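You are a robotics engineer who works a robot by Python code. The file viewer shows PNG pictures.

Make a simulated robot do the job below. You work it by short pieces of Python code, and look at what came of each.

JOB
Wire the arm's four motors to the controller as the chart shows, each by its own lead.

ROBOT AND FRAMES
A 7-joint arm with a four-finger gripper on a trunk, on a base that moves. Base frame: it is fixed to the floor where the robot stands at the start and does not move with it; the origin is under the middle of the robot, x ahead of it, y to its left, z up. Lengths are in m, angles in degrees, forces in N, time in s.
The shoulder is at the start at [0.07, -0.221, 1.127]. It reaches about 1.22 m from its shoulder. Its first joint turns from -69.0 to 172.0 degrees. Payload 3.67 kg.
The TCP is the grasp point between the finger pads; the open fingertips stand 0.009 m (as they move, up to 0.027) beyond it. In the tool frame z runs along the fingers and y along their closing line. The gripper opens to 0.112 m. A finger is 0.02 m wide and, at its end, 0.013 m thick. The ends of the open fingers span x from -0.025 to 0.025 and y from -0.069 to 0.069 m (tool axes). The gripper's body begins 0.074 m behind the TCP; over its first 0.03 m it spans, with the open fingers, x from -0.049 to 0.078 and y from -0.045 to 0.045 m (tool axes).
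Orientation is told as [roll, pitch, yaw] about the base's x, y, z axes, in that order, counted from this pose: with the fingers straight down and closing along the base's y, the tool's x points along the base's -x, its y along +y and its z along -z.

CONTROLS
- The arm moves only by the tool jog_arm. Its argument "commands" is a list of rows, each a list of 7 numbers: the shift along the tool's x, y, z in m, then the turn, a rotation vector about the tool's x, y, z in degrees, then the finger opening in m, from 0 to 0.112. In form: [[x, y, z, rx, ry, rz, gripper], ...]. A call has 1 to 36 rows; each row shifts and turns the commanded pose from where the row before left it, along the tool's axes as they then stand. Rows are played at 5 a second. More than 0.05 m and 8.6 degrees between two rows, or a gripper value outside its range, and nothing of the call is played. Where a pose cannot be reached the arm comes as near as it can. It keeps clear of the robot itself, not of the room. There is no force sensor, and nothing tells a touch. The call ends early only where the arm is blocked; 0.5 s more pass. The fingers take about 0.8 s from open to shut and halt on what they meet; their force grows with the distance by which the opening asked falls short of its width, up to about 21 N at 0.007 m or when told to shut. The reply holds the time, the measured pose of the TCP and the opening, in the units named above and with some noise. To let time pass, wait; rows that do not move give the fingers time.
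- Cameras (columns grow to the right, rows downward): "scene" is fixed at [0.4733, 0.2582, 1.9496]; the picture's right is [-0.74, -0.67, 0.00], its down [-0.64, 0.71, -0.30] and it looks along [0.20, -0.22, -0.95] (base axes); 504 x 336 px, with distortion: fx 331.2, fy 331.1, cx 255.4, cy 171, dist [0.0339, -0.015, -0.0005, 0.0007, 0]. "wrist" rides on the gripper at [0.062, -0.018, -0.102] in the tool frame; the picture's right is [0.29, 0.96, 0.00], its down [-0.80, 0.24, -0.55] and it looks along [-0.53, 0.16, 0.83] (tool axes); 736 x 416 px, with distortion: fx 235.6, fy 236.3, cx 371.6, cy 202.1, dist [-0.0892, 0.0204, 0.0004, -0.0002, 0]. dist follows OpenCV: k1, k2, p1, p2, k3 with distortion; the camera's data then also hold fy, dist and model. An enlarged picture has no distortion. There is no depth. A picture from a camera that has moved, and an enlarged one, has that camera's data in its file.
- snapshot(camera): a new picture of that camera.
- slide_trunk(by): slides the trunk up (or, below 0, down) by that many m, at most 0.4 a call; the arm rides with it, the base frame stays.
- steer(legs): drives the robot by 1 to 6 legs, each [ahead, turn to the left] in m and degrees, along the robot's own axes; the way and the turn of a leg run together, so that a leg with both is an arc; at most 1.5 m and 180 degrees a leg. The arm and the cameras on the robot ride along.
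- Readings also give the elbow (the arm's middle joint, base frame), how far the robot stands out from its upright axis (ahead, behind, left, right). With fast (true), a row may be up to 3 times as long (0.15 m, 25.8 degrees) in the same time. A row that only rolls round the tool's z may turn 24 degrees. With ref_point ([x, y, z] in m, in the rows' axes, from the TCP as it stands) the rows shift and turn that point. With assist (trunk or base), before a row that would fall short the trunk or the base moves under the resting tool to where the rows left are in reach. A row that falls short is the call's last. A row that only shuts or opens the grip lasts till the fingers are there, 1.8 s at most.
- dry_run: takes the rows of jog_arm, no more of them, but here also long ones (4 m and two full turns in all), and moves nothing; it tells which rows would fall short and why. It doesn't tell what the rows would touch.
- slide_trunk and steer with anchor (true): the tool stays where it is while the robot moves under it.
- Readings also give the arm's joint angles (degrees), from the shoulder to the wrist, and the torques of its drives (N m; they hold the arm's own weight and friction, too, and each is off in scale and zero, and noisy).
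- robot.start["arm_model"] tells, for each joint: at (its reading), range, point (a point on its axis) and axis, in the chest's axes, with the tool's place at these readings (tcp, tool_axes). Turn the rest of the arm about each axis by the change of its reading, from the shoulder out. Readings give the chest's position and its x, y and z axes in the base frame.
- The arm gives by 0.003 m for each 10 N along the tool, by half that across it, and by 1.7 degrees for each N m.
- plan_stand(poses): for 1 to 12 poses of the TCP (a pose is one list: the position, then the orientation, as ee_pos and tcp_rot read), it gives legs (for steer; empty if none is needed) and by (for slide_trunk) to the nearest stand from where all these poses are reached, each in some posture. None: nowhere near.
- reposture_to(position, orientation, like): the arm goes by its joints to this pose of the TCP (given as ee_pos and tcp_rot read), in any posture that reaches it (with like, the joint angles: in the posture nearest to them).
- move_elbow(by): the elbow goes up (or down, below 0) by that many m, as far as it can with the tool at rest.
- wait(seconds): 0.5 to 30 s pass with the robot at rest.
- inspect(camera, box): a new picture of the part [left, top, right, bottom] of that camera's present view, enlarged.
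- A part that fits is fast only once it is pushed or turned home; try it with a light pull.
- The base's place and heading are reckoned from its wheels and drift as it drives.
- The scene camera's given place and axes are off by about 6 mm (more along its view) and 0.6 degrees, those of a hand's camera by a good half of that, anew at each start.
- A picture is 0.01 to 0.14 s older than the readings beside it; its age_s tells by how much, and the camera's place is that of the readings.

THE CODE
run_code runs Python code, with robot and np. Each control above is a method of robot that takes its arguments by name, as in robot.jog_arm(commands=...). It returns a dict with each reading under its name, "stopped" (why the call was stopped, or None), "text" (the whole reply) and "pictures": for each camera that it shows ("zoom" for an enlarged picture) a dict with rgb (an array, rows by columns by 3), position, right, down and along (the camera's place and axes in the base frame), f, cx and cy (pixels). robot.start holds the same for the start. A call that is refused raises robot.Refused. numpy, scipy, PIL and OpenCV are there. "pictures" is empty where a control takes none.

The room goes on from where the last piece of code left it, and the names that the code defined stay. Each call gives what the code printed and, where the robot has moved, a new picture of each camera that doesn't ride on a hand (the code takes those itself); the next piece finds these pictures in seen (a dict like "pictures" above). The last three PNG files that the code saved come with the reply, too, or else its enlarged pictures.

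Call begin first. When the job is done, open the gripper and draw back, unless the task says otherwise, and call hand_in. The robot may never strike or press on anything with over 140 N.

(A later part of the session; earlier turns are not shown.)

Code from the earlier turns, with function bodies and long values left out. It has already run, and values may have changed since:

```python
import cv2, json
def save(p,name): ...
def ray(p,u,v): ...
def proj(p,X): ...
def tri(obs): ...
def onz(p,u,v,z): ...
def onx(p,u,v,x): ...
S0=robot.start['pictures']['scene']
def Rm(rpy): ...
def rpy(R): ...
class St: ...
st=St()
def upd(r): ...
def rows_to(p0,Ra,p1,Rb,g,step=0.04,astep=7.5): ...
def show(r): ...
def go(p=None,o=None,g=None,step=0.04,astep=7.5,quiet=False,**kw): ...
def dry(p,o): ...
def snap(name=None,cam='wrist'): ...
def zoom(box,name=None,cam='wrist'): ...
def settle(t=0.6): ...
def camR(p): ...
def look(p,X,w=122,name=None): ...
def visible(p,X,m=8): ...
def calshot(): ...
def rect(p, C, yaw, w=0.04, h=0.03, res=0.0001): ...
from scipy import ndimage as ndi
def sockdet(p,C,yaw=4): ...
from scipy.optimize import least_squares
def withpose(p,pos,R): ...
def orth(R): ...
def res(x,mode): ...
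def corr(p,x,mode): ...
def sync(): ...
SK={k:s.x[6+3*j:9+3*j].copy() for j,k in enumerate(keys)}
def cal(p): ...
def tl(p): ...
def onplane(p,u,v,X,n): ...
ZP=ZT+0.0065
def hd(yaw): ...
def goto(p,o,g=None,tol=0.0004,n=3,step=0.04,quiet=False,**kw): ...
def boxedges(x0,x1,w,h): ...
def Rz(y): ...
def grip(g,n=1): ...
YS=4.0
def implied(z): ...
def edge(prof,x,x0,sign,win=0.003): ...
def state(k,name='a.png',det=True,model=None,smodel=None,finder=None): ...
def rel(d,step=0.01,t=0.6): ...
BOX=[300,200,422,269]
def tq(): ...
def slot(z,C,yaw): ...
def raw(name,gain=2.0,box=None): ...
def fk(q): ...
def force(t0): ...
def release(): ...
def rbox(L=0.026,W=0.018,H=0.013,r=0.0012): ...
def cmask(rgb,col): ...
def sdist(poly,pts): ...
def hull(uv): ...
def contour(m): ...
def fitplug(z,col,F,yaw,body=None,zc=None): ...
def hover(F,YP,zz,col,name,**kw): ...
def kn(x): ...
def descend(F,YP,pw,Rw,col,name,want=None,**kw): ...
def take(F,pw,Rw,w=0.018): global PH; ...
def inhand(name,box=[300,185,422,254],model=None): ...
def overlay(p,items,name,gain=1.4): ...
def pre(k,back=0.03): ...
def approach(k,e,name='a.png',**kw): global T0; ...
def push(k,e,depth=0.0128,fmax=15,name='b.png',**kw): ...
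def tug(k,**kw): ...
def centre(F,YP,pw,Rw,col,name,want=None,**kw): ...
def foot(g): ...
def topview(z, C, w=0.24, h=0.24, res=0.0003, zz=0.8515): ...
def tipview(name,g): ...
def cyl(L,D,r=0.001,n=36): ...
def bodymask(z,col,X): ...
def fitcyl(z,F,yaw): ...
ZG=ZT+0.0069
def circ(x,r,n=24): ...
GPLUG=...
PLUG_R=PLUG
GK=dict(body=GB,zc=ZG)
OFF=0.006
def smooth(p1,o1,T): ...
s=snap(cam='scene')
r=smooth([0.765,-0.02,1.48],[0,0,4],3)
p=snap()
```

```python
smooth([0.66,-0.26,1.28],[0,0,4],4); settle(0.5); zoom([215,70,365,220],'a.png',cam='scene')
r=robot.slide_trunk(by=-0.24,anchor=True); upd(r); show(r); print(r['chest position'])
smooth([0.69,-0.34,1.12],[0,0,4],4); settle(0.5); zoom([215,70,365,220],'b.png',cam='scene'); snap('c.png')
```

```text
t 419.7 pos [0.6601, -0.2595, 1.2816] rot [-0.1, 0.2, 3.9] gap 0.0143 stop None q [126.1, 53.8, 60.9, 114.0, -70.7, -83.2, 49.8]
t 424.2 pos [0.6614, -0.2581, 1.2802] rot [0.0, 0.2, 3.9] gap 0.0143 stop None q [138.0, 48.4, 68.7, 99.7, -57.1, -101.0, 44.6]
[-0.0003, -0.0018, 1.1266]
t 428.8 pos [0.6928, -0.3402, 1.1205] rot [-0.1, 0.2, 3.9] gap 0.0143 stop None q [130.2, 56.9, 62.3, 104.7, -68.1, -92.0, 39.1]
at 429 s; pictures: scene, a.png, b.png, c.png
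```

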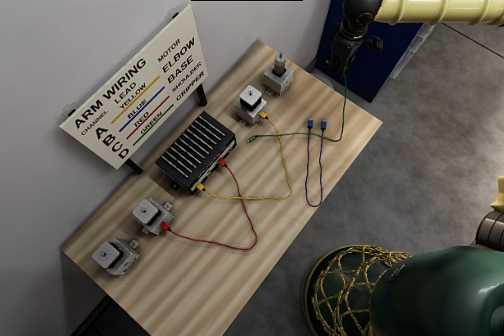

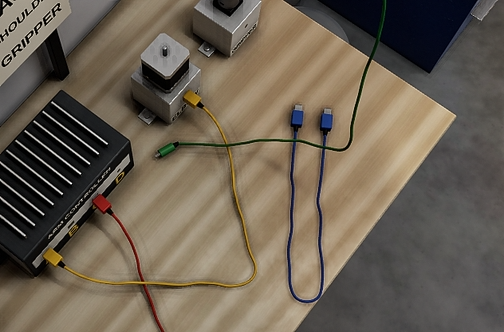

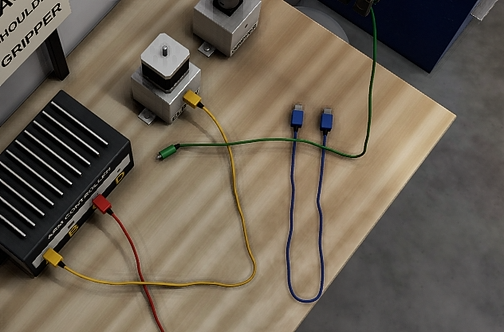

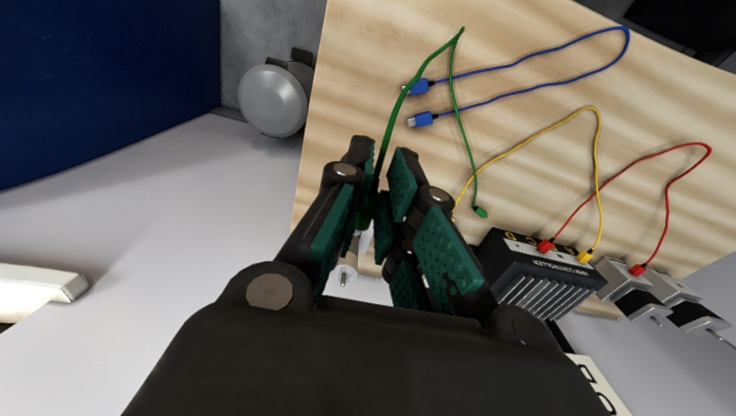

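```python
def hole(z,C,yaw,R=0.00325):
    im,X=rect(z,C,yaw,0.024,0.024); g=ndi.gaussian_filter(im.astype(float).mean(2),1.2); n=g.shape[0]
    ang=np.radians(np.arange(25,200,7))   # 90 = up, 180 = +y side
    d=np.stack([np.cos(ang),-np.sin(ang)],1); best=None; r=R/1e-4
    for cx in np.arange(-40,41,1.):
        for cy in np.arange(-40,41,1.):
            c=np.array([cx,cy])+n/2-.5; a=c+d*(r-3); b=c+d*(r+3)
            s=np.minimum(g[b[:,1].round().astype(int),b[:,0].round().astype(int)]-g[a[:,1].round().astype(int),a[:,0].round().astype(int)],60).mean()
            if best is None or s>best[0]: best=(s,c)
    c=best[1]; rr=np.arange(r-6,r+6,0.25); P=[]
    for v in d:
        pr=ndi.map_coordinates(g,[c[1]+v[1]*rr,c[0]+v[0]*rr],order=1); P.append(c+v*rr[np.argmax(np.gradient(pr))])
    P=np.array(P); s=least_squares(lambda x:np.linalg.norm(P-x,axis=1)-r,c,loss='cauchy',f_scale=1)
    ca,cb=(s.x-(n/2-.5))*1e-4; t=np.array([np.sin(np.radians(yaw)),-np.cos(np.radians(yaw)),0])
    return C+t*ca-np.array([0,0,cb]),(round(best[0],1),round(float(np.median(np.abs(s.fun))),2))
GS=dict(model=GPLUG,smodel=circ(0,0.00325),finder=hole)
NOSE=0.0098
smooth(pre('gr',0.05)+[0,0,0.03],[0,0,YS],3.6)
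go(pre('gr',0.02),step=0.012); settle(0.8)
zh=inhand('a.png')
e=state('gr','b.png',**GS)
rel(np.array([-0.010,0,0])-e); e=state('gr','c.png',**GS)
```

```text
t 433.3 pos [0.7542, -0.318, 0.9513] rot [-0.1, 0.2, 3.9] gap 0.0143 stop None q [117.6, 51.8, 57.6, 101.1, -75.1, -77.6, 39.0]
t 434.6 pos [0.7834, -0.3163, 0.9216] rot [0.0, -0.3, 3.8] gap 0.0143 stop None q [114.0, 49.6, 57.8, 97.0, -76.2, -75.1, 37.4]
socket seen off by [0.     0.9832 0.3412] (np.float64(59.6), 0.33)
nose - socket (mm: along, left, up) [-19.9708  -1.6338   0.7801] rot [-0.0612 -0.2878  3.8225]
socket seen off by [ 0.      0.7711 -1.6104] (np.float64(40.8), 0.31)
nose - socket (mm: along, left, up) [-9.8586  0.3546  0.9293] rot [-0.1593 -0.2584  3.924 ]
at 437 s; pictures: scene, a.png, b.png, c.png
```

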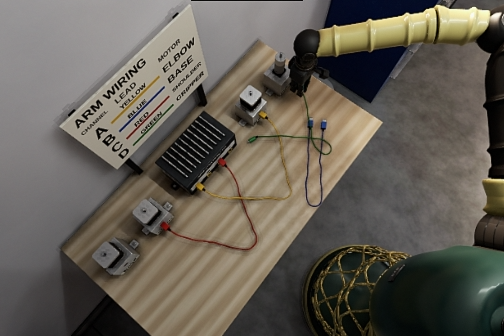

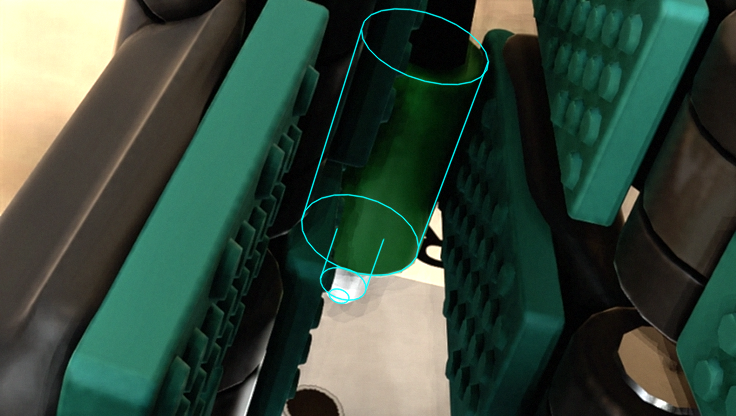

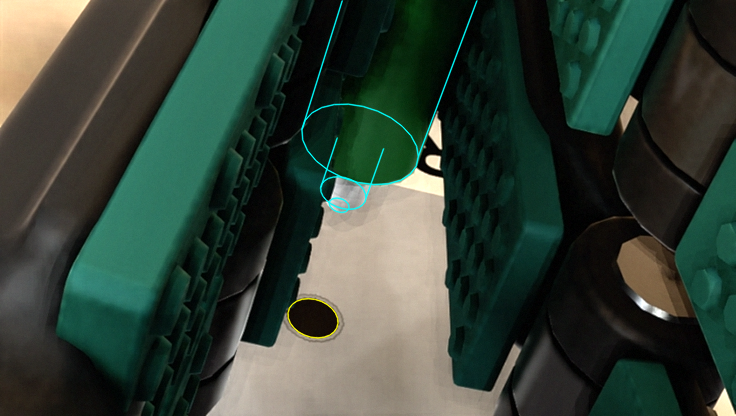

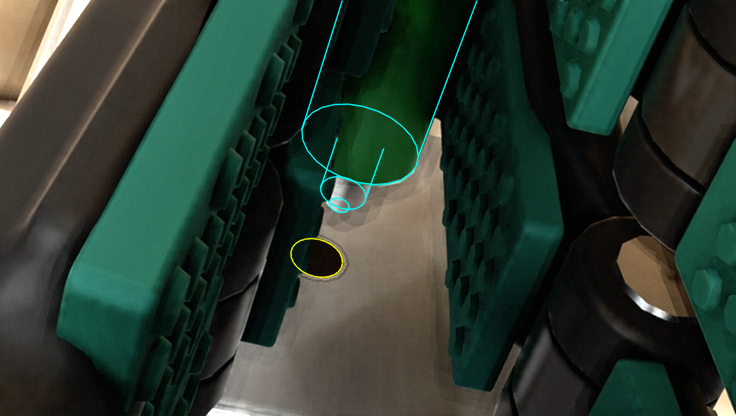

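```python
e=approach('gr',e,'a.png',**GS)
ok=push('gr',e,depth=0.0098,**GS); raw('c.png')
```

```text
socket seen off by [-0.      1.137  -1.8677] (np.float64(25.2), 0.48)
nose - socket (mm: along, left, up) [-3.077   0.4539  1.1123] rot [-0.1433 -0.2587  3.9365]
socket seen off by [-0.      0.8891 -1.0471] (np.float64(30.9), 0.46)
nose - socket (mm: along, left, up) [-2.5341 -0.013   0.332 ] rot [-0.1735 -0.2311  3.9222]
nose - socket (mm: along, left, up) [ 2.7425  1.007  -1.0049] rot [-0.0553  0.0259  4.0765]
   force [ 5.2 -1.3 -3.4] gap 0.0143
nose - socket (mm: along, left, up) [ 3.1839  1.1487 -1.0602] rot [-0.1339  0.2354  3.8662]
   force [ 9.8  0.9 -1.7] gap 0.0143
nose - socket (mm: along, left, up) [ 7.5163  0.7432 -0.8384] rot [-0.123   0.2364  3.7371]
   force [ 9.   1.2 -1.6] gap 0.0143
nose - socket (mm: along, left, up) [ 8.6366  0.9661 -0.4812] rot [-0.0817  0.4171  3.7597]
   force [13.8  0.4 -1.6] gap 0.0143
nose - socket (mm: along, left, up) [ 9.2385  0.9015 -0.9889] rot [-0.094   0.6697  3.8103]
   force [18.4  0.8 -1.5] gap 0.0143
HOME
at 446 s; pictures: scene, a.png, b.png, c.png
```

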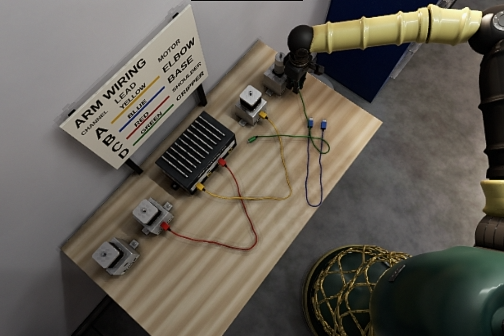

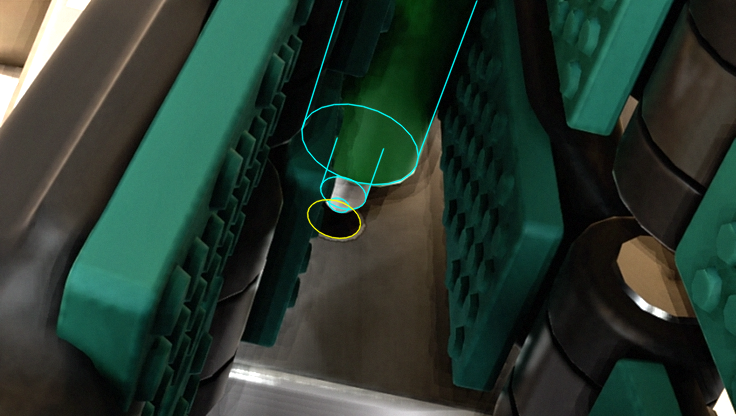

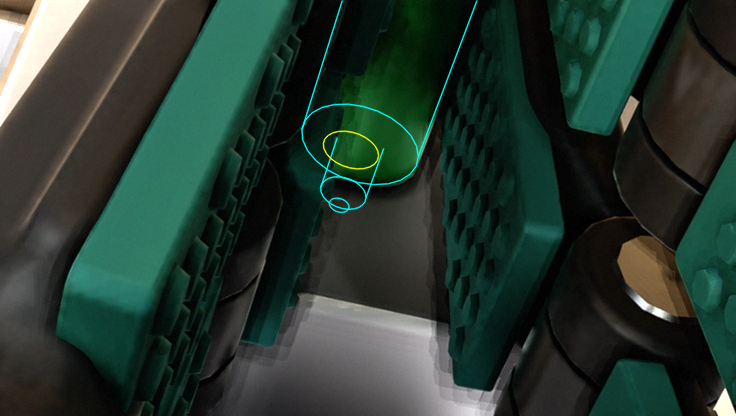

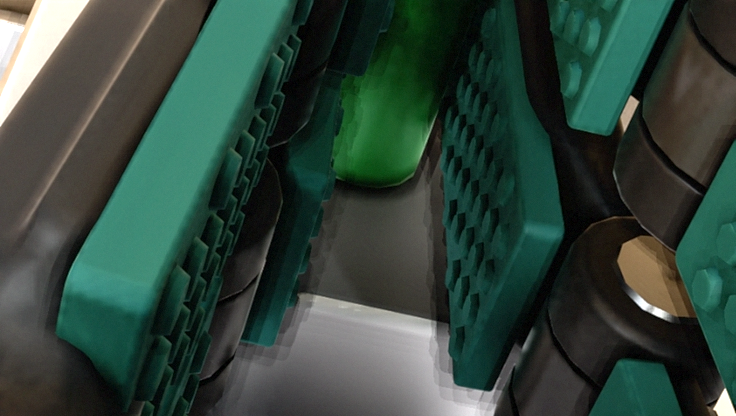

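```python
if tug('gr',**GS):
    grip(0.026,2); settle(0.5)
    rel([-0.006,0,0.012],step=0.006,t=0.5); rel([-0.015,0,0.04],step=0.015,t=0.5)
    p=snap('a.png'); look(cal(p),SK['gr'],name='b.png')
    go([0.76,-0.22,0.99],[0,0,-45],g=0.06,step=0.02); settle(); p=snap(); look(cal(p),SK['gr'],name='c.png')
```

```text
unloaded [4.8 1.1 0.2]
nose - socket (mm: along, left, up) [ 8.6982  0.7933 -1.1728] rot [-0.1581 -0.2767  3.9133]
   pull [-5.9 -0.3  2.3]
held True rest [-2.1 -0.2  0.9]
t 457.0 pos [0.7594, -0.2207, 0.9906] rot [0.0, -0.1, -45.0] gap 0.0597 stop None q [120.9, 42.6, 57.0, 100.9, -69.8, -75.9, 94.3]
at 458 s; pictures: scene, a.png, b.png, c.png
```

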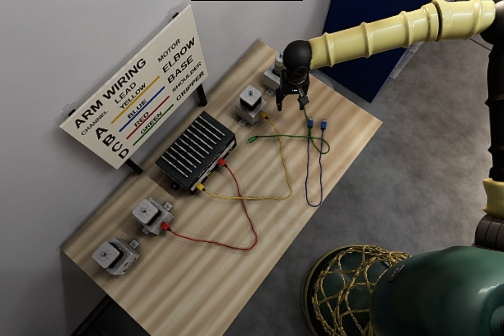

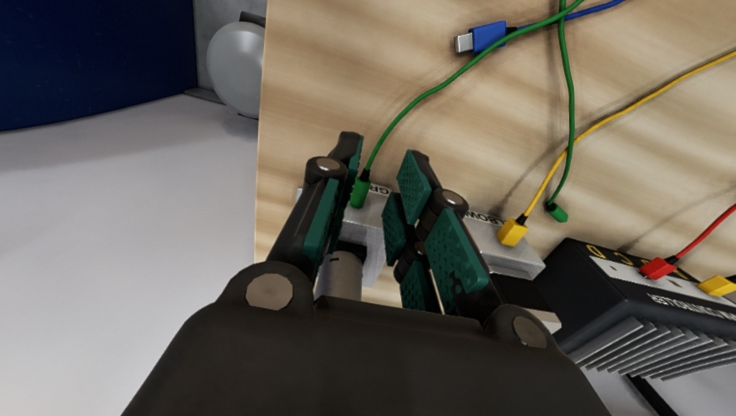

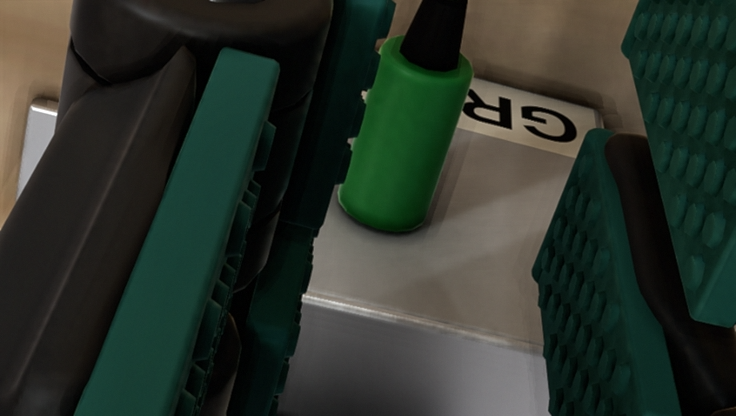

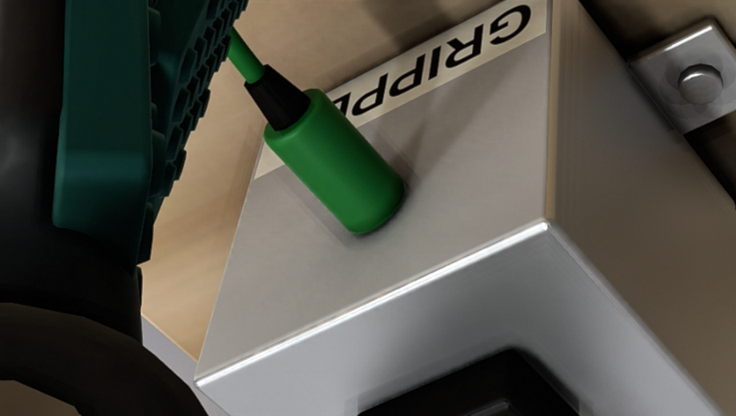

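```python
go([0.75,-0.10,1.0],[0,0,70],g=0.05,step=0.02,astep=8); settle()
p=snap('a.png'); pc=cal(p)
F=onz(S0,250,139,ZG)+[0.005,0,0]; print(F)
z=cal(look(pc,F,w=170)); F,YP=fitplug(z,'green',F+hd(70)*0.013,70,**GK)
OFF=0.031
overlay(z,[(foot(0.026),np.r_[(F-hd(YP)*OFF)[:2],0.8515],Rz(YP),(0,255,255)),(GPLUG,F,Rz(YP),(255,255,0))],'b.png')
```

```text
t 461.1 pos [0.7519, -0.101, 1.0015] rot [0.0, 0.2, 70.1] gap 0.0494 stop None q [112.6, 35.3, 70.5, 100.0, -72.9, -81.5, -10.1]
[ 0.8006 -0.072   0.8564]
Traceback (most recent call last):
  File "code82", line 5, in <module>
    z=cal(look(pc,F,w=170)); F,YP=fitplug(z,'green',F+hd(70)*0.013,70,**GK)
                                  ~~~~~~~^^^^^^^^^^^^^^^^^^^^^^^^^^^^^^^^^^
  File "code36", line 38, in fitplug
    c=contour(bodymask(z,col,F-hd(yaw)*0.013))
              ~~~~~~~~^^^^^^^^^^^^^^^^^^^^^^^
  File "code64", line 15, in bodymask
    return best[1]
           ~~~~^^^
TypeError: 'NoneType' object is not subscriptable
at 462 s; pictures: scene, a.png
```

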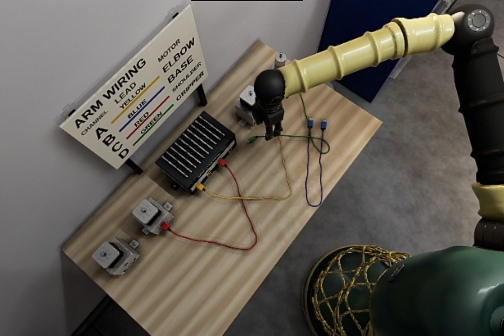

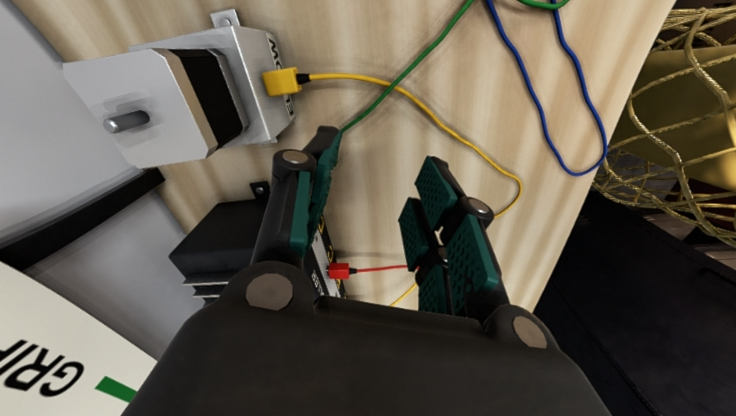

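```python
go([0.76,-0.09,1.0],g=0.1,step=0.02); settle(0.8)
p=snap('a.png'); pc=cal(p)
z=cal(look(pc,F,w=170)); F,YP=fitplug(z,'green',F+hd(70)*0.013,70,**GK)
OFF=0.031
overlay(z,[(foot(0.026),np.r_[(F-hd(YP)*OFF)[:2],0.8515],Rz(YP),(0,255,255)),(GPLUG,F,Rz(YP),(255,255,0))],'b.png')
def clear(F,YP,OFF):
    T=F-hd(YP)*OFF
    for n,X in[('ctrl corner',SK['D']-hd(94)*0.036),('elbow box corner',SK['el']+hd(94)*0.039),('elbow motor corner',SK['el']+hd(94)*0.0285+hd(4)*0.013),('yellow plug front',SK['el']+hd(94)*0.009),('yellow plug rear',SK['el']+hd(94)*0.009-hd(4)*0.026)]:
        print(n,(Rz(YP).T@(X-T))[:2])
clear(F,YP,OFF)
```

```text
t 462.7 pos [0.7619, -0.0895, 1.0014] rot [0.0, 0.1, 70.0] gap 0.0995 stop None q [112.4, 33.8, 70.3, 98.1, -72.5, -81.2, -10.4]
fit [801.43 -59.85  74.26] med px 0.37
ctrl corner [ 0.0737 -0.013 ]
elbow box corner [-0.0126 -0.0413]
elbow motor corner [-0.0181 -0.057 ]
yellow plug front [-0.0409 -0.0514]
yellow plug rear [-0.0497 -0.0269]
at 463 s; pictures: scene, a.png, b.png
```

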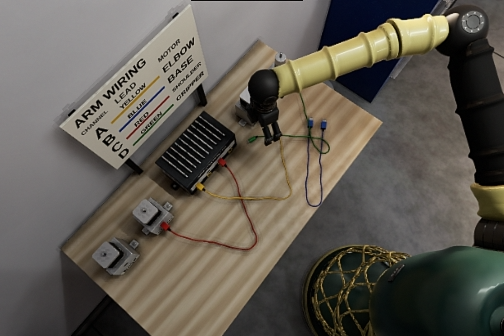

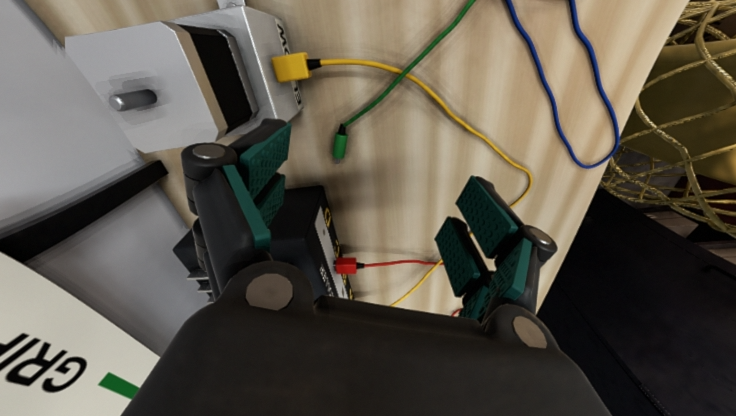

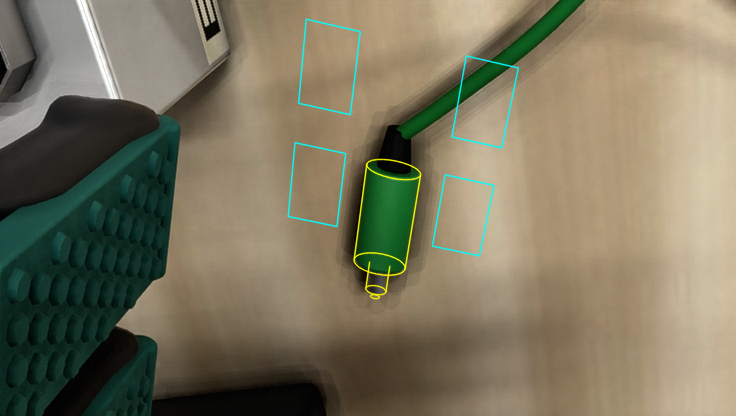

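```python
OFF=0.010; clear(F,YP,OFF); WM=np.array([-0.010,0.0007,0.0222])
go(np.r_[(F-hd(YP)*OFF)[:2]+hd(YP+90)[:2]*0.002,1.0],[0,0,YP],g=0.024,step=0.02,quiet=True); settle(0.8)
go(st.p+[0,0,-0.07],step=0.012,quiet=True); settle(); T0=tq()
zoom([215,85,305,165],'a.png',cam='scene'); snap('b.png')
z=cal(look(cal(snap()),F-hd(YP)*0.008)); pw,Rw=implied(z); print(Rw.T@(F-pw)); overlay(z,[(GPLUG,F,Rz(YP),(255,255,0))],'c.png')
```

```text
ctrl corner [ 0.0527 -0.013 ]
elbow box corner [-0.0336 -0.0413]
elbow motor corner [-0.0391 -0.057 ]
yellow plug front [-0.0619 -0.0514]
yellow plug rear [-0.0707 -0.0269]
[-0.0091 -0.0025  0.0742]
at 468 s; pictures: scene, a.png, b.png, c.png
```

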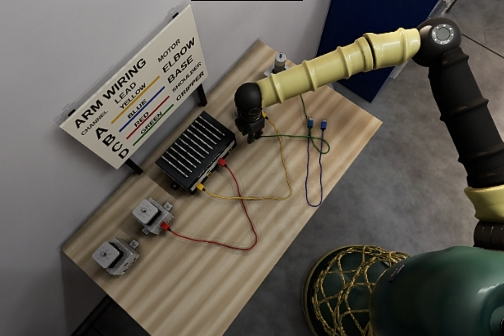

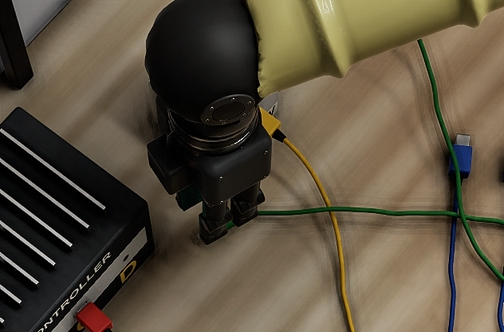

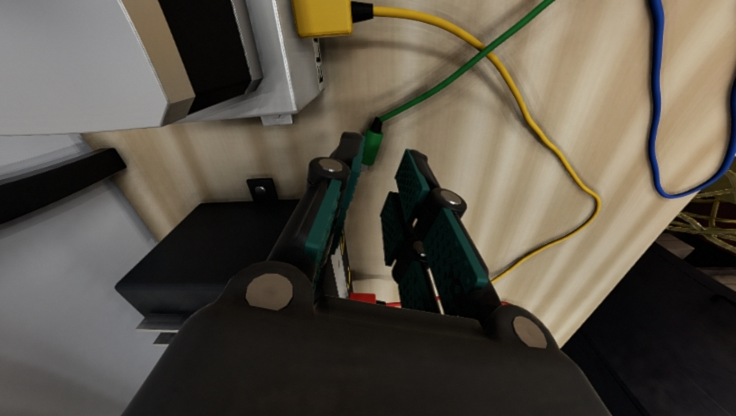

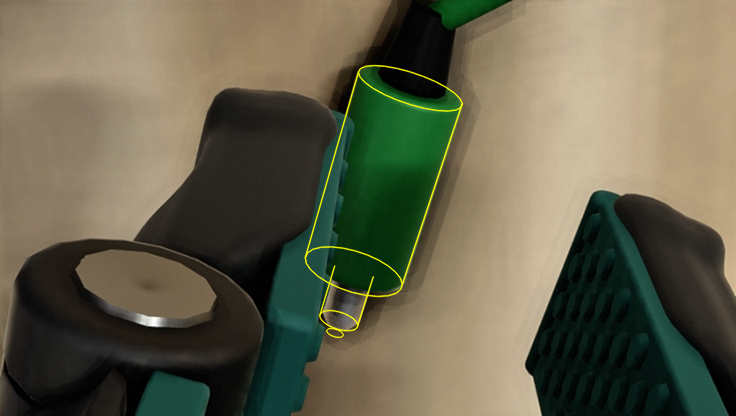

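```python
go(st.p+(F-Rw@(WM+[0,0,0.035])-pw),step=0.008,quiet=True); settle(); print(force(T0)); T0=tq()
z=cal(zoom(BOX)); pw,Rw=implied(z)
F,YP,pw,Rw=centre(F,YP,pw,Rw,'green','a.png',want=WM,**GK); print(force(T0))
F,YP,pw,Rw=descend(F,YP,pw,Rw,'green','a.png',want=WM,**GK); f=force(T0); print(f)
if np.linalg.norm(f)<4:
    grip(0.019); grip(0.0,2); settle(0.5); print('gap',st.gap)
    p0=st.p.copy(); go(p0+[0,0,0.004],quiet=True)
    go(p0+[-0.04,0.012,0.012],step=0.008); settle(0.5); snap('b.png')
```

```text
[ 0.2  0.5 -0.8]
fit [802.21 -60.43  74.24] med px 2.33
plug in tool [-0.0094  0.0003  0.0391] yaw off -0.11630157065377489 rot [-0.0426 -0.1241 74.3604] [ 0.8005 -0.0694  0.8952]
[-0.4 -0.8  0.6]
fit [801.33 -60.64  74.64] med px 1.28
plug in tool [-0.0099  0.0001  0.0224] yaw off 0.2413093618368265 rot [-0.0995 -0.088  74.3955] [ 0.7991 -0.0702  0.8781]
[ 0.2 -1.  -0.3]
gap 0.0136
t 476.5 pos [0.7592, -0.06, 0.8905] rot [0.0, -0.1, 74.4] gap 0.0136 stop None q [105.8, 30.7, 67.4, 98.6, -78.3, -74.0, -10.9]
at 477 s; pictures: scene, a.png, b.png
```

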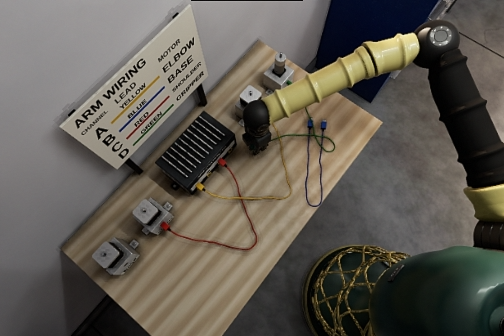

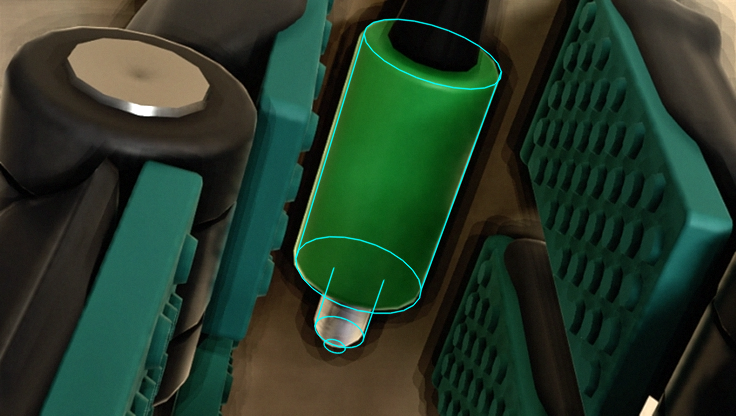

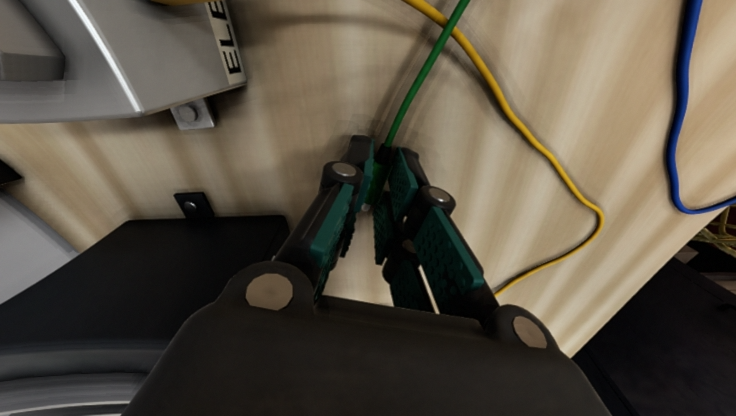

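```python
YP=66
go([0.755,-0.03,st.p[2]],[0,0,YP],step=0.008,quiet=True); settle(0.5); T0=tq()
go([0.755,-0.03,p0[2]],step=0.005); settle(0.5); print(force(T0))
grip(0.023,2); settle(0.8)
z=cal(zoom([300,150,440,229])); pw,Rw=implied(z); F=pw+Rw@WM; F[2]=ZG
F,YP=fitplug(z,'green',F,YP,**GK); print(Rw.T@(F-pw)); overlay(z,[(GPLUG,F,Rz(YP),(255,255,0))],'a.png'); snap('b.png')
```

```text
t 479.6 pos [0.7576, -0.03, 0.8777] rot [0.1, -0.1, 66.3] gap 0.0136 stop None q [104.6, 27.8, 67.3, 97.7, -78.7, -72.9, -0.6]
[-0.9  0.1  1.7]
fit [759.38 -18.47  65.22] med px 1.03
[-0.0102  0.0002  0.0229]
at 482 s; pictures: scene, a.png, b.png
```

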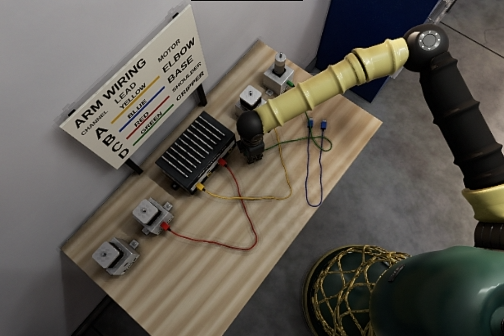

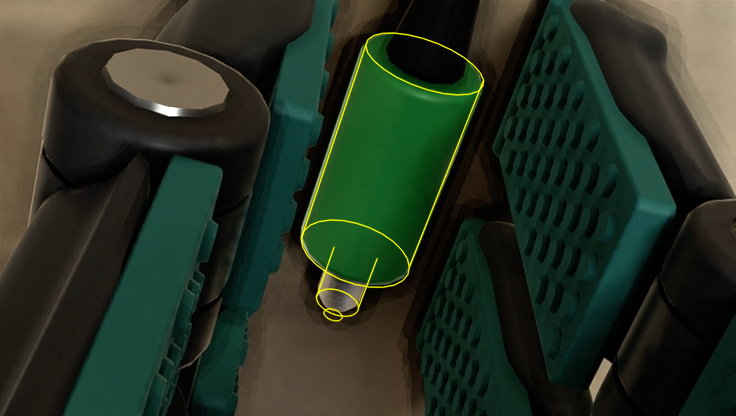

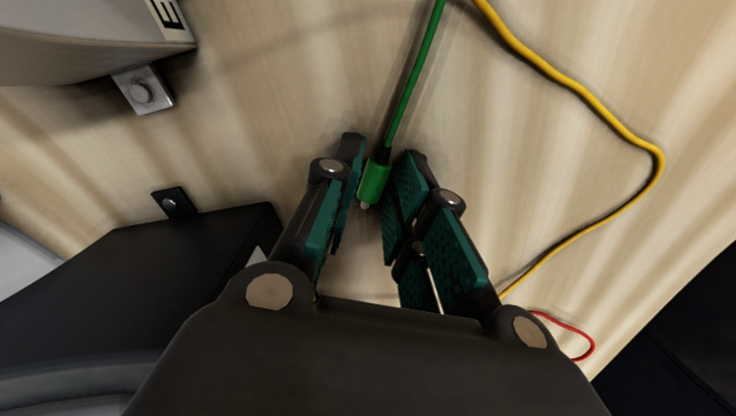

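```python
WG=np.array([-0.031,0.0007,0.0222])
F,YP,pw,Rw=descend(F,YP,pw,Rw,'green','a.png',want=WG,**GK)
take(F,pw,Rw,w=0.013); zh=inhand('a.png')
go(pre('D',0.04),[0,0,YS],step=0.012,astep=6,quiet=True)
go(pre('D',0.02),step=0.012); settle(0.8)
e=state('D','b.png',**GS)
rel(np.array([-0.010,0,0])-e); e=state('D','c.png',**GS)
```

```text
fit [759.76 -20.04  64.95] med px 1.08
plug in tool [-0.0319  0.0019  0.0213] yaw off -0.11649683680043665 rot [ 0.0732 -0.1737 65.0662] [ 0.7474 -0.0503  0.8775]
gap 0.0139
gap 0.0139 PH [-0.0319  0.0007  0.0213]
t 489.9 pos [0.7635, 0.0097, 0.9177] rot [0.1, 0.0, 3.8] gap 0.0136 stop None q [109.7, 23.0, 64.8, 95.0, -72.5, -72.1, 61.4]
socket seen off by [0.     0.7059 0.71  ] (np.float64(48.7), 0.36)
nose - socket (mm: along, left, up) [-19.2494  -0.6412  -1.6297] rot [ 0.0716 -0.1091  3.8175]
socket seen off by [-0.      0.0235  1.9006] (np.float64(36.9), 0.41)
nose - socket (mm: along, left, up) [-8.7083  0.7935  0.0225] rot [ 0.0003 -0.0883  3.8221]
at 492 s; pictures: scene, a.png, b.png, c.png
```

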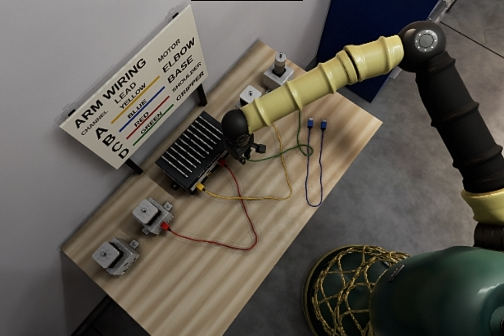

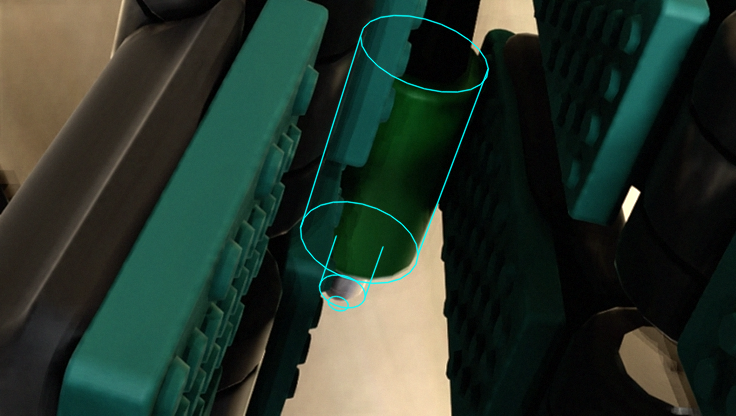

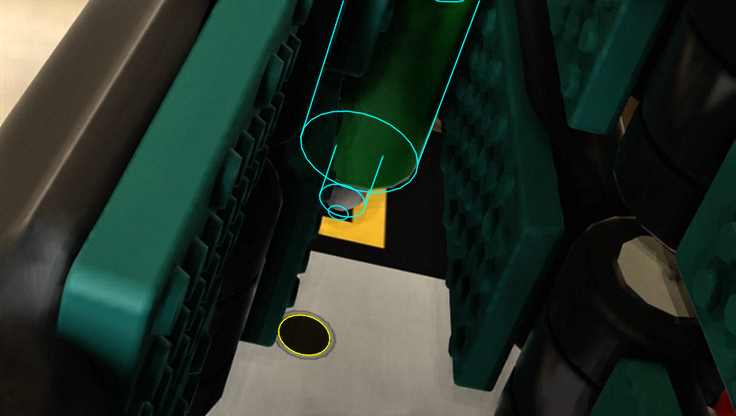

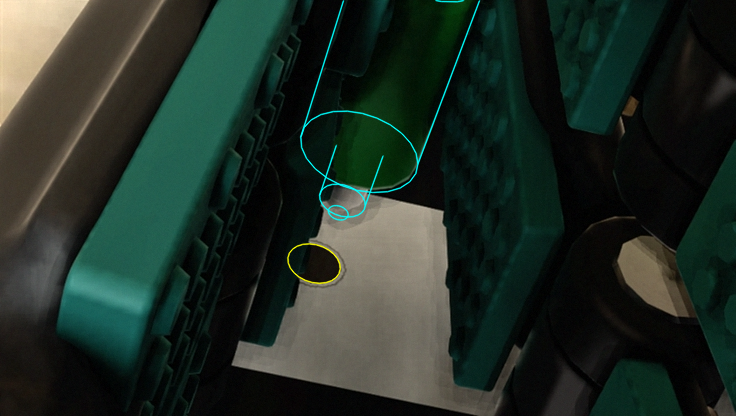

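```python
SK['D']=SK['D']+hd(4)*0.0008+[0,0,0.0005]
e=state('D','c.png',**GS)
e=approach('D',e,'a.png',**GS)
ok=push('D',e,depth=0.0098,**GS); raw('c.png')
```

```text
socket seen off by [0.     0.1962 0.5635] (np.float64(38.9), 0.37)
nose - socket (mm: along, left, up) [-9.5083  0.6207  0.8596] rot [ 0.0003 -0.0883  3.8221]
socket seen off by [ 0.      0.5043 -1.9596] (np.float64(33.9), 0.38)
nose - socket (mm: along, left, up) [-5.0425 -0.5409  1.7355] rot [-0.0132  0.0126  3.7568]
socket seen off by [ 0.     -0.5028 -2.1179] (np.float64(29.4), 0.47)
nose - socket (mm: along, left, up) [-2.8508 -0.0222  0.9168] rot [-0.021  -0.0125  3.8346]
socket seen off by [-0.      0.2203 -1.1235] (np.float64(26.5), 0.32)
nose - socket (mm: along, left, up) [-3.139   0.5087 -0.5656] rot [-0.0066 -0.0387  3.81  ]
nose - socket (mm: along, left, up) [3.3657 0.332  0.5655] rot [-0.0315 -0.007   3.7628]
   force [ 6.4  1.7 -3.9] gap 0.0139
nose - socket (mm: along, left, up) [ 4.8167 -1.3621 -0.2244] rot [0.113  0.3352 3.8047]
   force [11.8  0.2 -2.2] gap 0.0139
nose - socket (mm: along, left, up) [ 8.0908  0.4746 -0.1017] rot [0.1516 0.2828 3.9064]
   force [ 9.9 -0.7 -0. ] gap 0.0139
nose - socket (mm: along, left, up) [8.841  0.09   0.3077] rot [-0.0684  0.463   3.7653]
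   force [11.   1.   0.7] gap 0.0139
nose - socket (mm: along, left, up) [ 8.5652 -0.1395  0.5805] rot [-0.0974  0.5533  3.7538]
   force [15.9  1.2  0.9] gap 0.0139
HOME
at 502 s; pictures: scene, a.png, b.png, c.png
```

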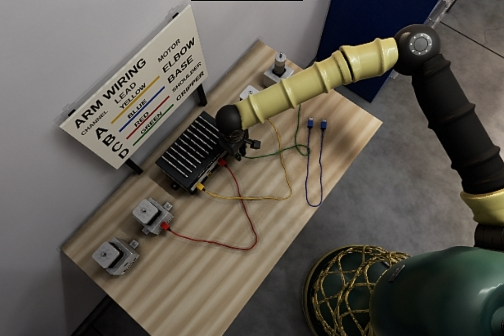

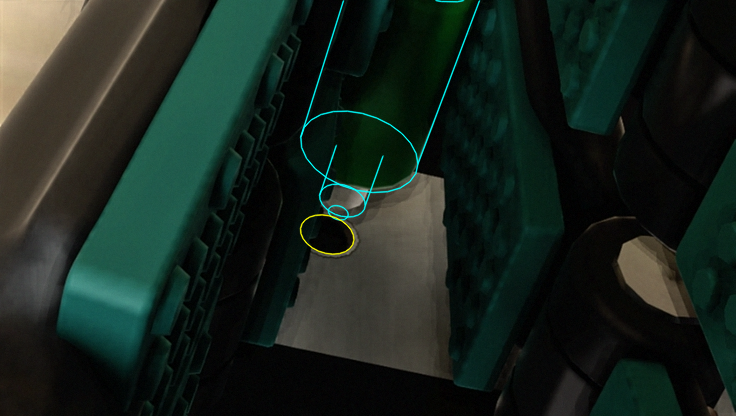

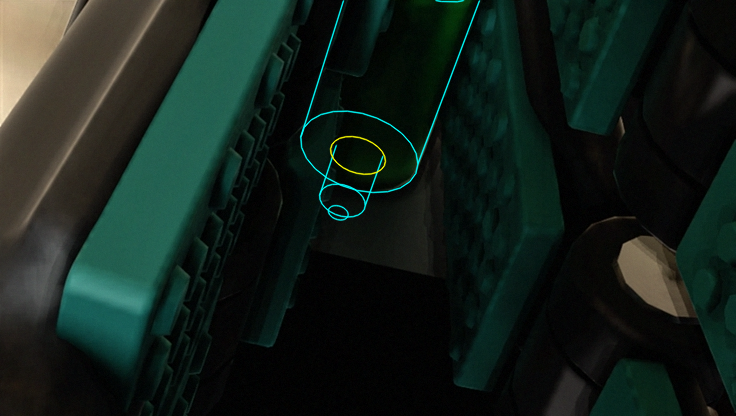

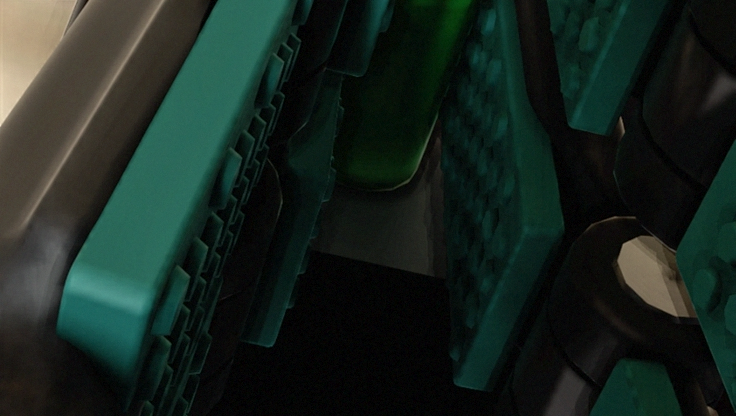

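```python
if tug('D',**GS):
    grip(0.026,2); settle(0.5)
    rel([-0.006,0,0.012],step=0.006,t=0.5); rel([-0.015,0,0.045],step=0.015,t=0.5)
    p=snap(); look(cal(p),SK['D'],name='a.png')
    go([0.76,0.0,1.03],quiet=True)
    go([0.635,-0.22,1.03],[0,0,-45],g=0.1,step=0.03); settle(); p=snap('b.png'); zoom([215,80,365,220],'c.png',cam='scene')
```

```text
unloaded [-1.9 -2.2 -1.7]
nose - socket (mm: along, left, up) [ 8.5625 -0.2249  0.7647] rot [ 0.1122 -0.33    3.9905]
   pull [-1.4 -2.7 -1.5]
nose - socket (mm: along, left, up) [8.8262 0.1607 0.1218] rot [ 0.168  -0.4195  3.868 ]
   pull [-3.1 -1.1 -2.2]
held True rest [ 0.  -1.1  0.8]
t 514.0 pos [0.6358, -0.2189, 1.0314] rot [0.3, 0.0, -45.1] gap 0.0998 stop None q [129.3, 50.6, 57.2, 117.9, -69.0, -78.6, 103.3]
at 515 s; pictures: scene, a.png, b.png, c.png
```

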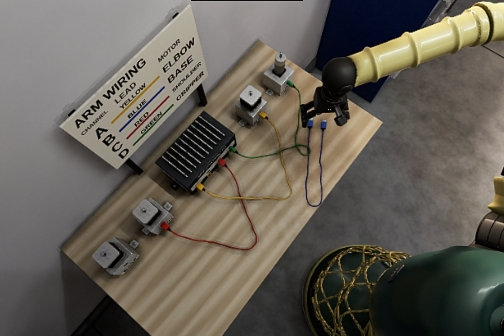

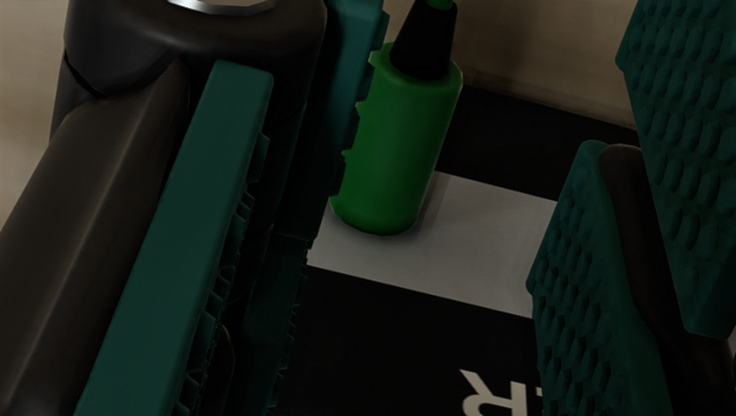

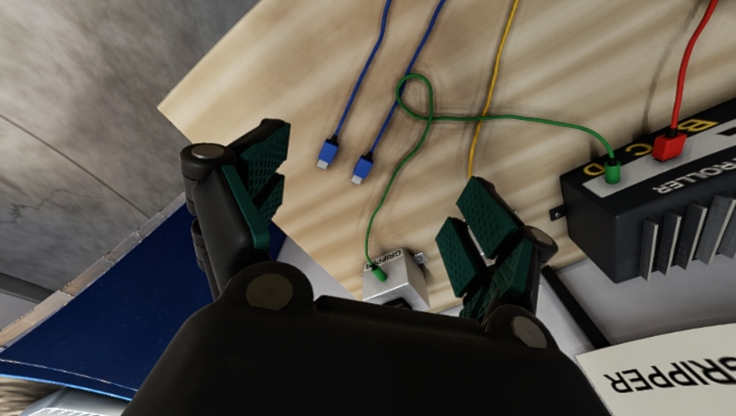

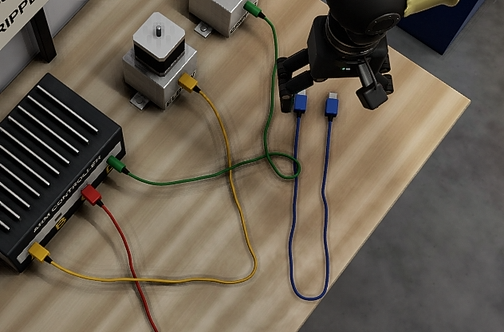

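```python
PLUG=PLUG_R; NOSE=0.0132; OFF=0.030; WANT=np.array([-0.030,0.0007,0.0225])
pc=cal(p); Bl={}
for n,uv in[('b1',(363,167)),('b2',(328,153))]:
    X=onz(pc,*uv,ZP); z=cal(look(pc,X)); Bl[n]=fitplug(z,'blue',X+hd(-48)*0.013,-48)
F,YP=Bl['b1']
z=cal(look(pc,F-hd(YP)*0.04,w=240)); overlay(z,[(PLUG,Bl[n][0],Rz(Bl[n][1]),(255,255,0)) for n in Bl]+[(foot(0.03),np.r_[(F-hd(YP)*OFF)[:2],0.8515],Rz(YP),(0,255,255))],'a.png')
poses=[[0.765,0.505,0.922,0,0,4],[0.70,0.50,0.98,0,0,4],[0.62,0.1,1.25,0,0,4],[0.63,-0.27,0.878,0,0,-48]]
print(robot.plan_stand(poses=poses)['text'])
dry([0.765,0.505,0.922],[0,0,4])
```

```text
fit [ 690.2  -268.02  -53.88] med px 2.35
fit [ 650.25 -295.51  -55.75] med px 0.94
legs: [[0.0, 45.0], [0.2121, 0.0], [0.0, -45.0]]
by: 0.0
would fall short: row 4 (row 4: joint 2 at its end (1 is at the shoulder); short by 0.065 m and 4.0 degrees; no clear posture reaches the last pose from here; it does with the tool turned by [23.0, -20.0, 0.0] degrees about the base axes; with assist the robot looks for a place from which the rows are in reach)
at 515 s; pictures: scene, a.png
```

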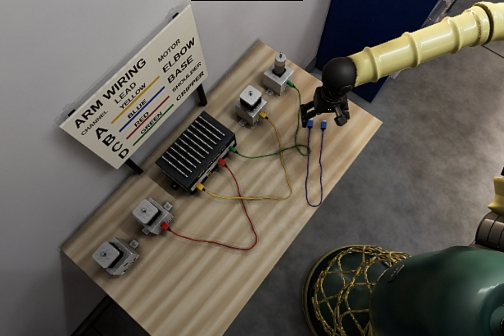

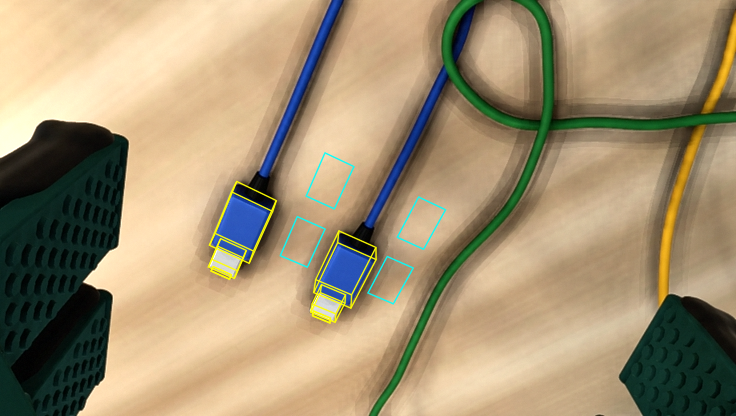

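```python
_cm=cmask
def cmask(rgb,col):
    if col!='blue': return _cm(rgb,col)
    g=cv2.GaussianBlur(rgb,(5,5),0).astype(int)
    return (g[...,2]>1.5*g[...,0]+4)&(g[...,2]>1.25*g[...,1]+3)
go(np.r_[(F-hd(YP)*OFF)[:2],0.97],[0,0,YP],g=0.031,step=0.02,quiet=True); settle(0.6)
F,YP,pw,Rw=hover(F,YP,0.905,'blue','a.png')
F,YP,pw,Rw=centre(F,YP,pw,Rw,'blue','b.png'); T0=tq()
F,YP,pw,Rw=descend(F,YP,pw,Rw,'blue','c.png'); print(force(T0))
```

```text
fit [ 689.77 -267.89  -54.82] med px 1.24
plug in tool [-0.031  -0.0004  0.0494] yaw off -1.0908820168240823 rot [  0.1507   0.0293 -53.7308]
fit [ 691.11 -269.37  -54.69] med px 1.33
plug in tool [-0.0301  0.001   0.0413] yaw off 0.18958287119482975 rot [  0.0511  -0.0163 -54.8778] [ 0.6737 -0.2449  0.8974]
fit [ 691.24 -268.83  -55.53] med px 1.73
plug in tool [-0.0307  0.0023  0.0237] yaw off -0.693987845719171 rot [  0.0785   0.0093 -54.838 ] [ 0.6723 -0.2445  0.8797]
[-1.1  0.1  0.5]
at 521 s; pictures: scene, a.png, b.png, c.png
```

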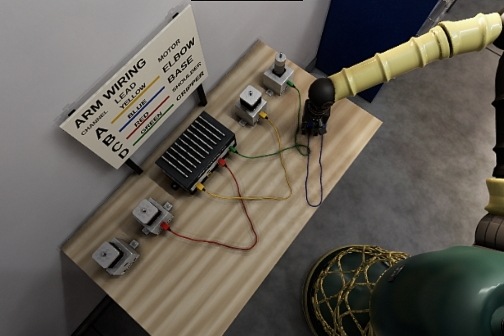

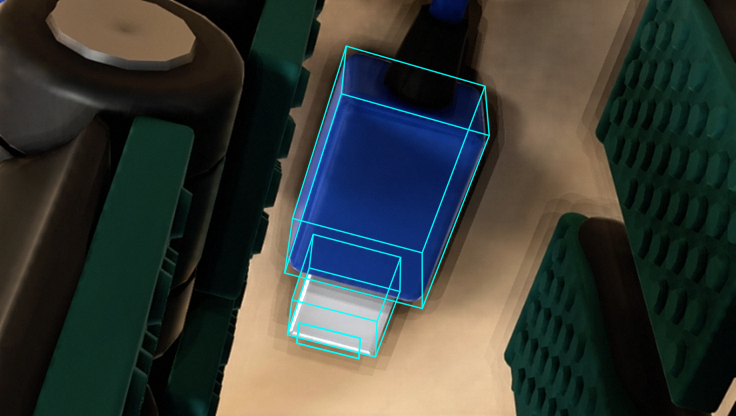

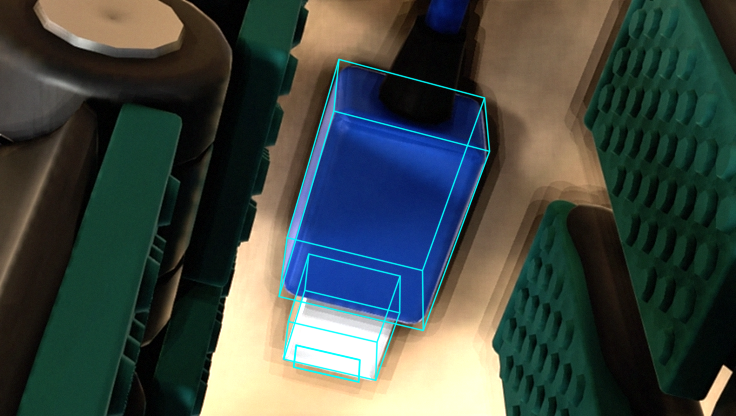

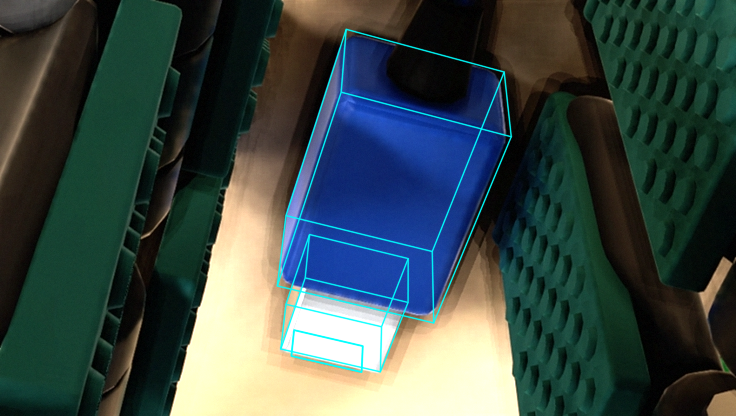

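```python
go(st.p+(F-Rw@WANT-pw)*0.7,quiet=True); settle()
z=cal(look(cal(snap()),F-hd(YP)*0.008)); F,_=fitplug(z,'blue',F,YP); pw,Rw=implied(z); print(Rw.T@(F-pw),force(T0))
PH=Rw.T@(F-pw); PH[1]=0.0007
grip(0.024); grip(0.0,2); settle(0.5); print('gap',st.gap)
go(st.p+[0,0,0.022],step=0.008,quiet=True)
go(st.p-hd(YP+90)*0.04+[0,0,0.004],step=0.008,quiet=True); settle(0.5); zh=inhand('a.png'); snap('b.png')
go(st.p+[-0.01,0.05,0.14],step=0.015); settle(0.5); zoom([215,80,365,220],'c.png',cam='scene')
```

```text
fit [ 690.83 -268.9   -55.22] med px 1.81
[-0.03    0.0004  0.0222] [-0.7 -0.  -1.2]
gap 0.0183
t 529.6 pos [0.6324, -0.2168, 1.041] rot [0.1, 0.1, -54.8] gap 0.0183 stop None q [130.8, 50.1, 56.4, 118.1, -67.9, -78.5, 113.1]
at 530 s; pictures: scene, a.png, b.png, c.png
```

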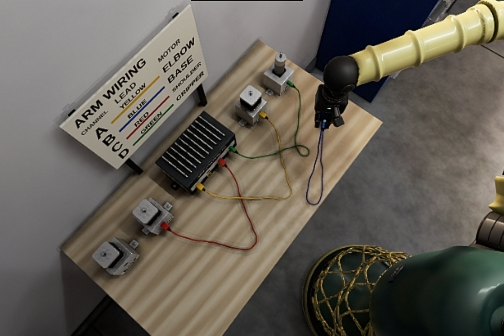

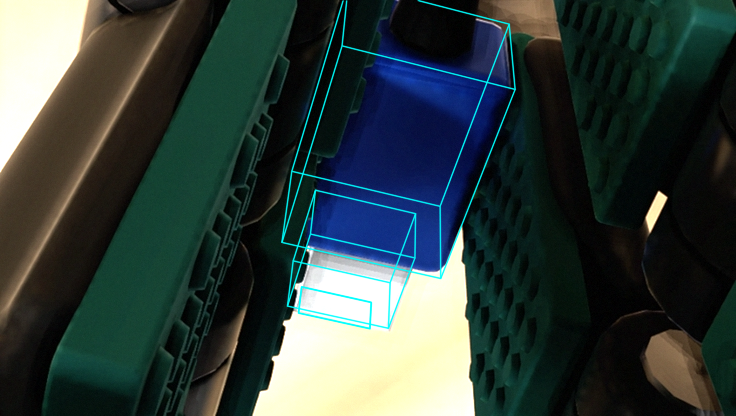

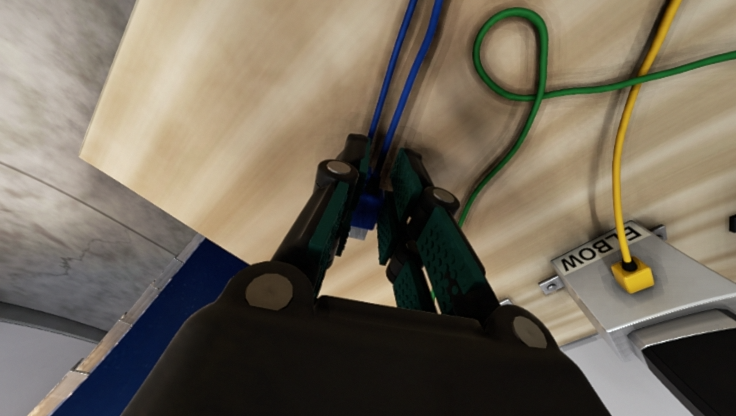

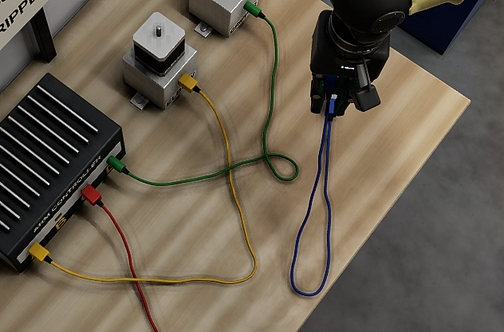

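```python
go([0.66,-0.05,1.06],[0,0,-25],step=0.018,astep=5,quiet=True)
go(pre('B',0.03)+[0,0,0.09],[0,0,YS],step=0.018,astep=5,quiet=True); settle(0.5)
go(pre('B',0.025)+[0,0,0.035],step=0.015); settle(0.5); snap('a.png'); zoom([170,90,370,250],'b.png',cam='scene')
```

```text
t 537.3 pos [0.7479, 0.1203, 0.9559] rot [-0.1, 0.1, 3.8] gap 0.0176 stop None q [110.5, 13.0, 68.4, 89.7, -69.1, -74.5, 66.0]
at 538 s; pictures: scene, a.png, b.png
```

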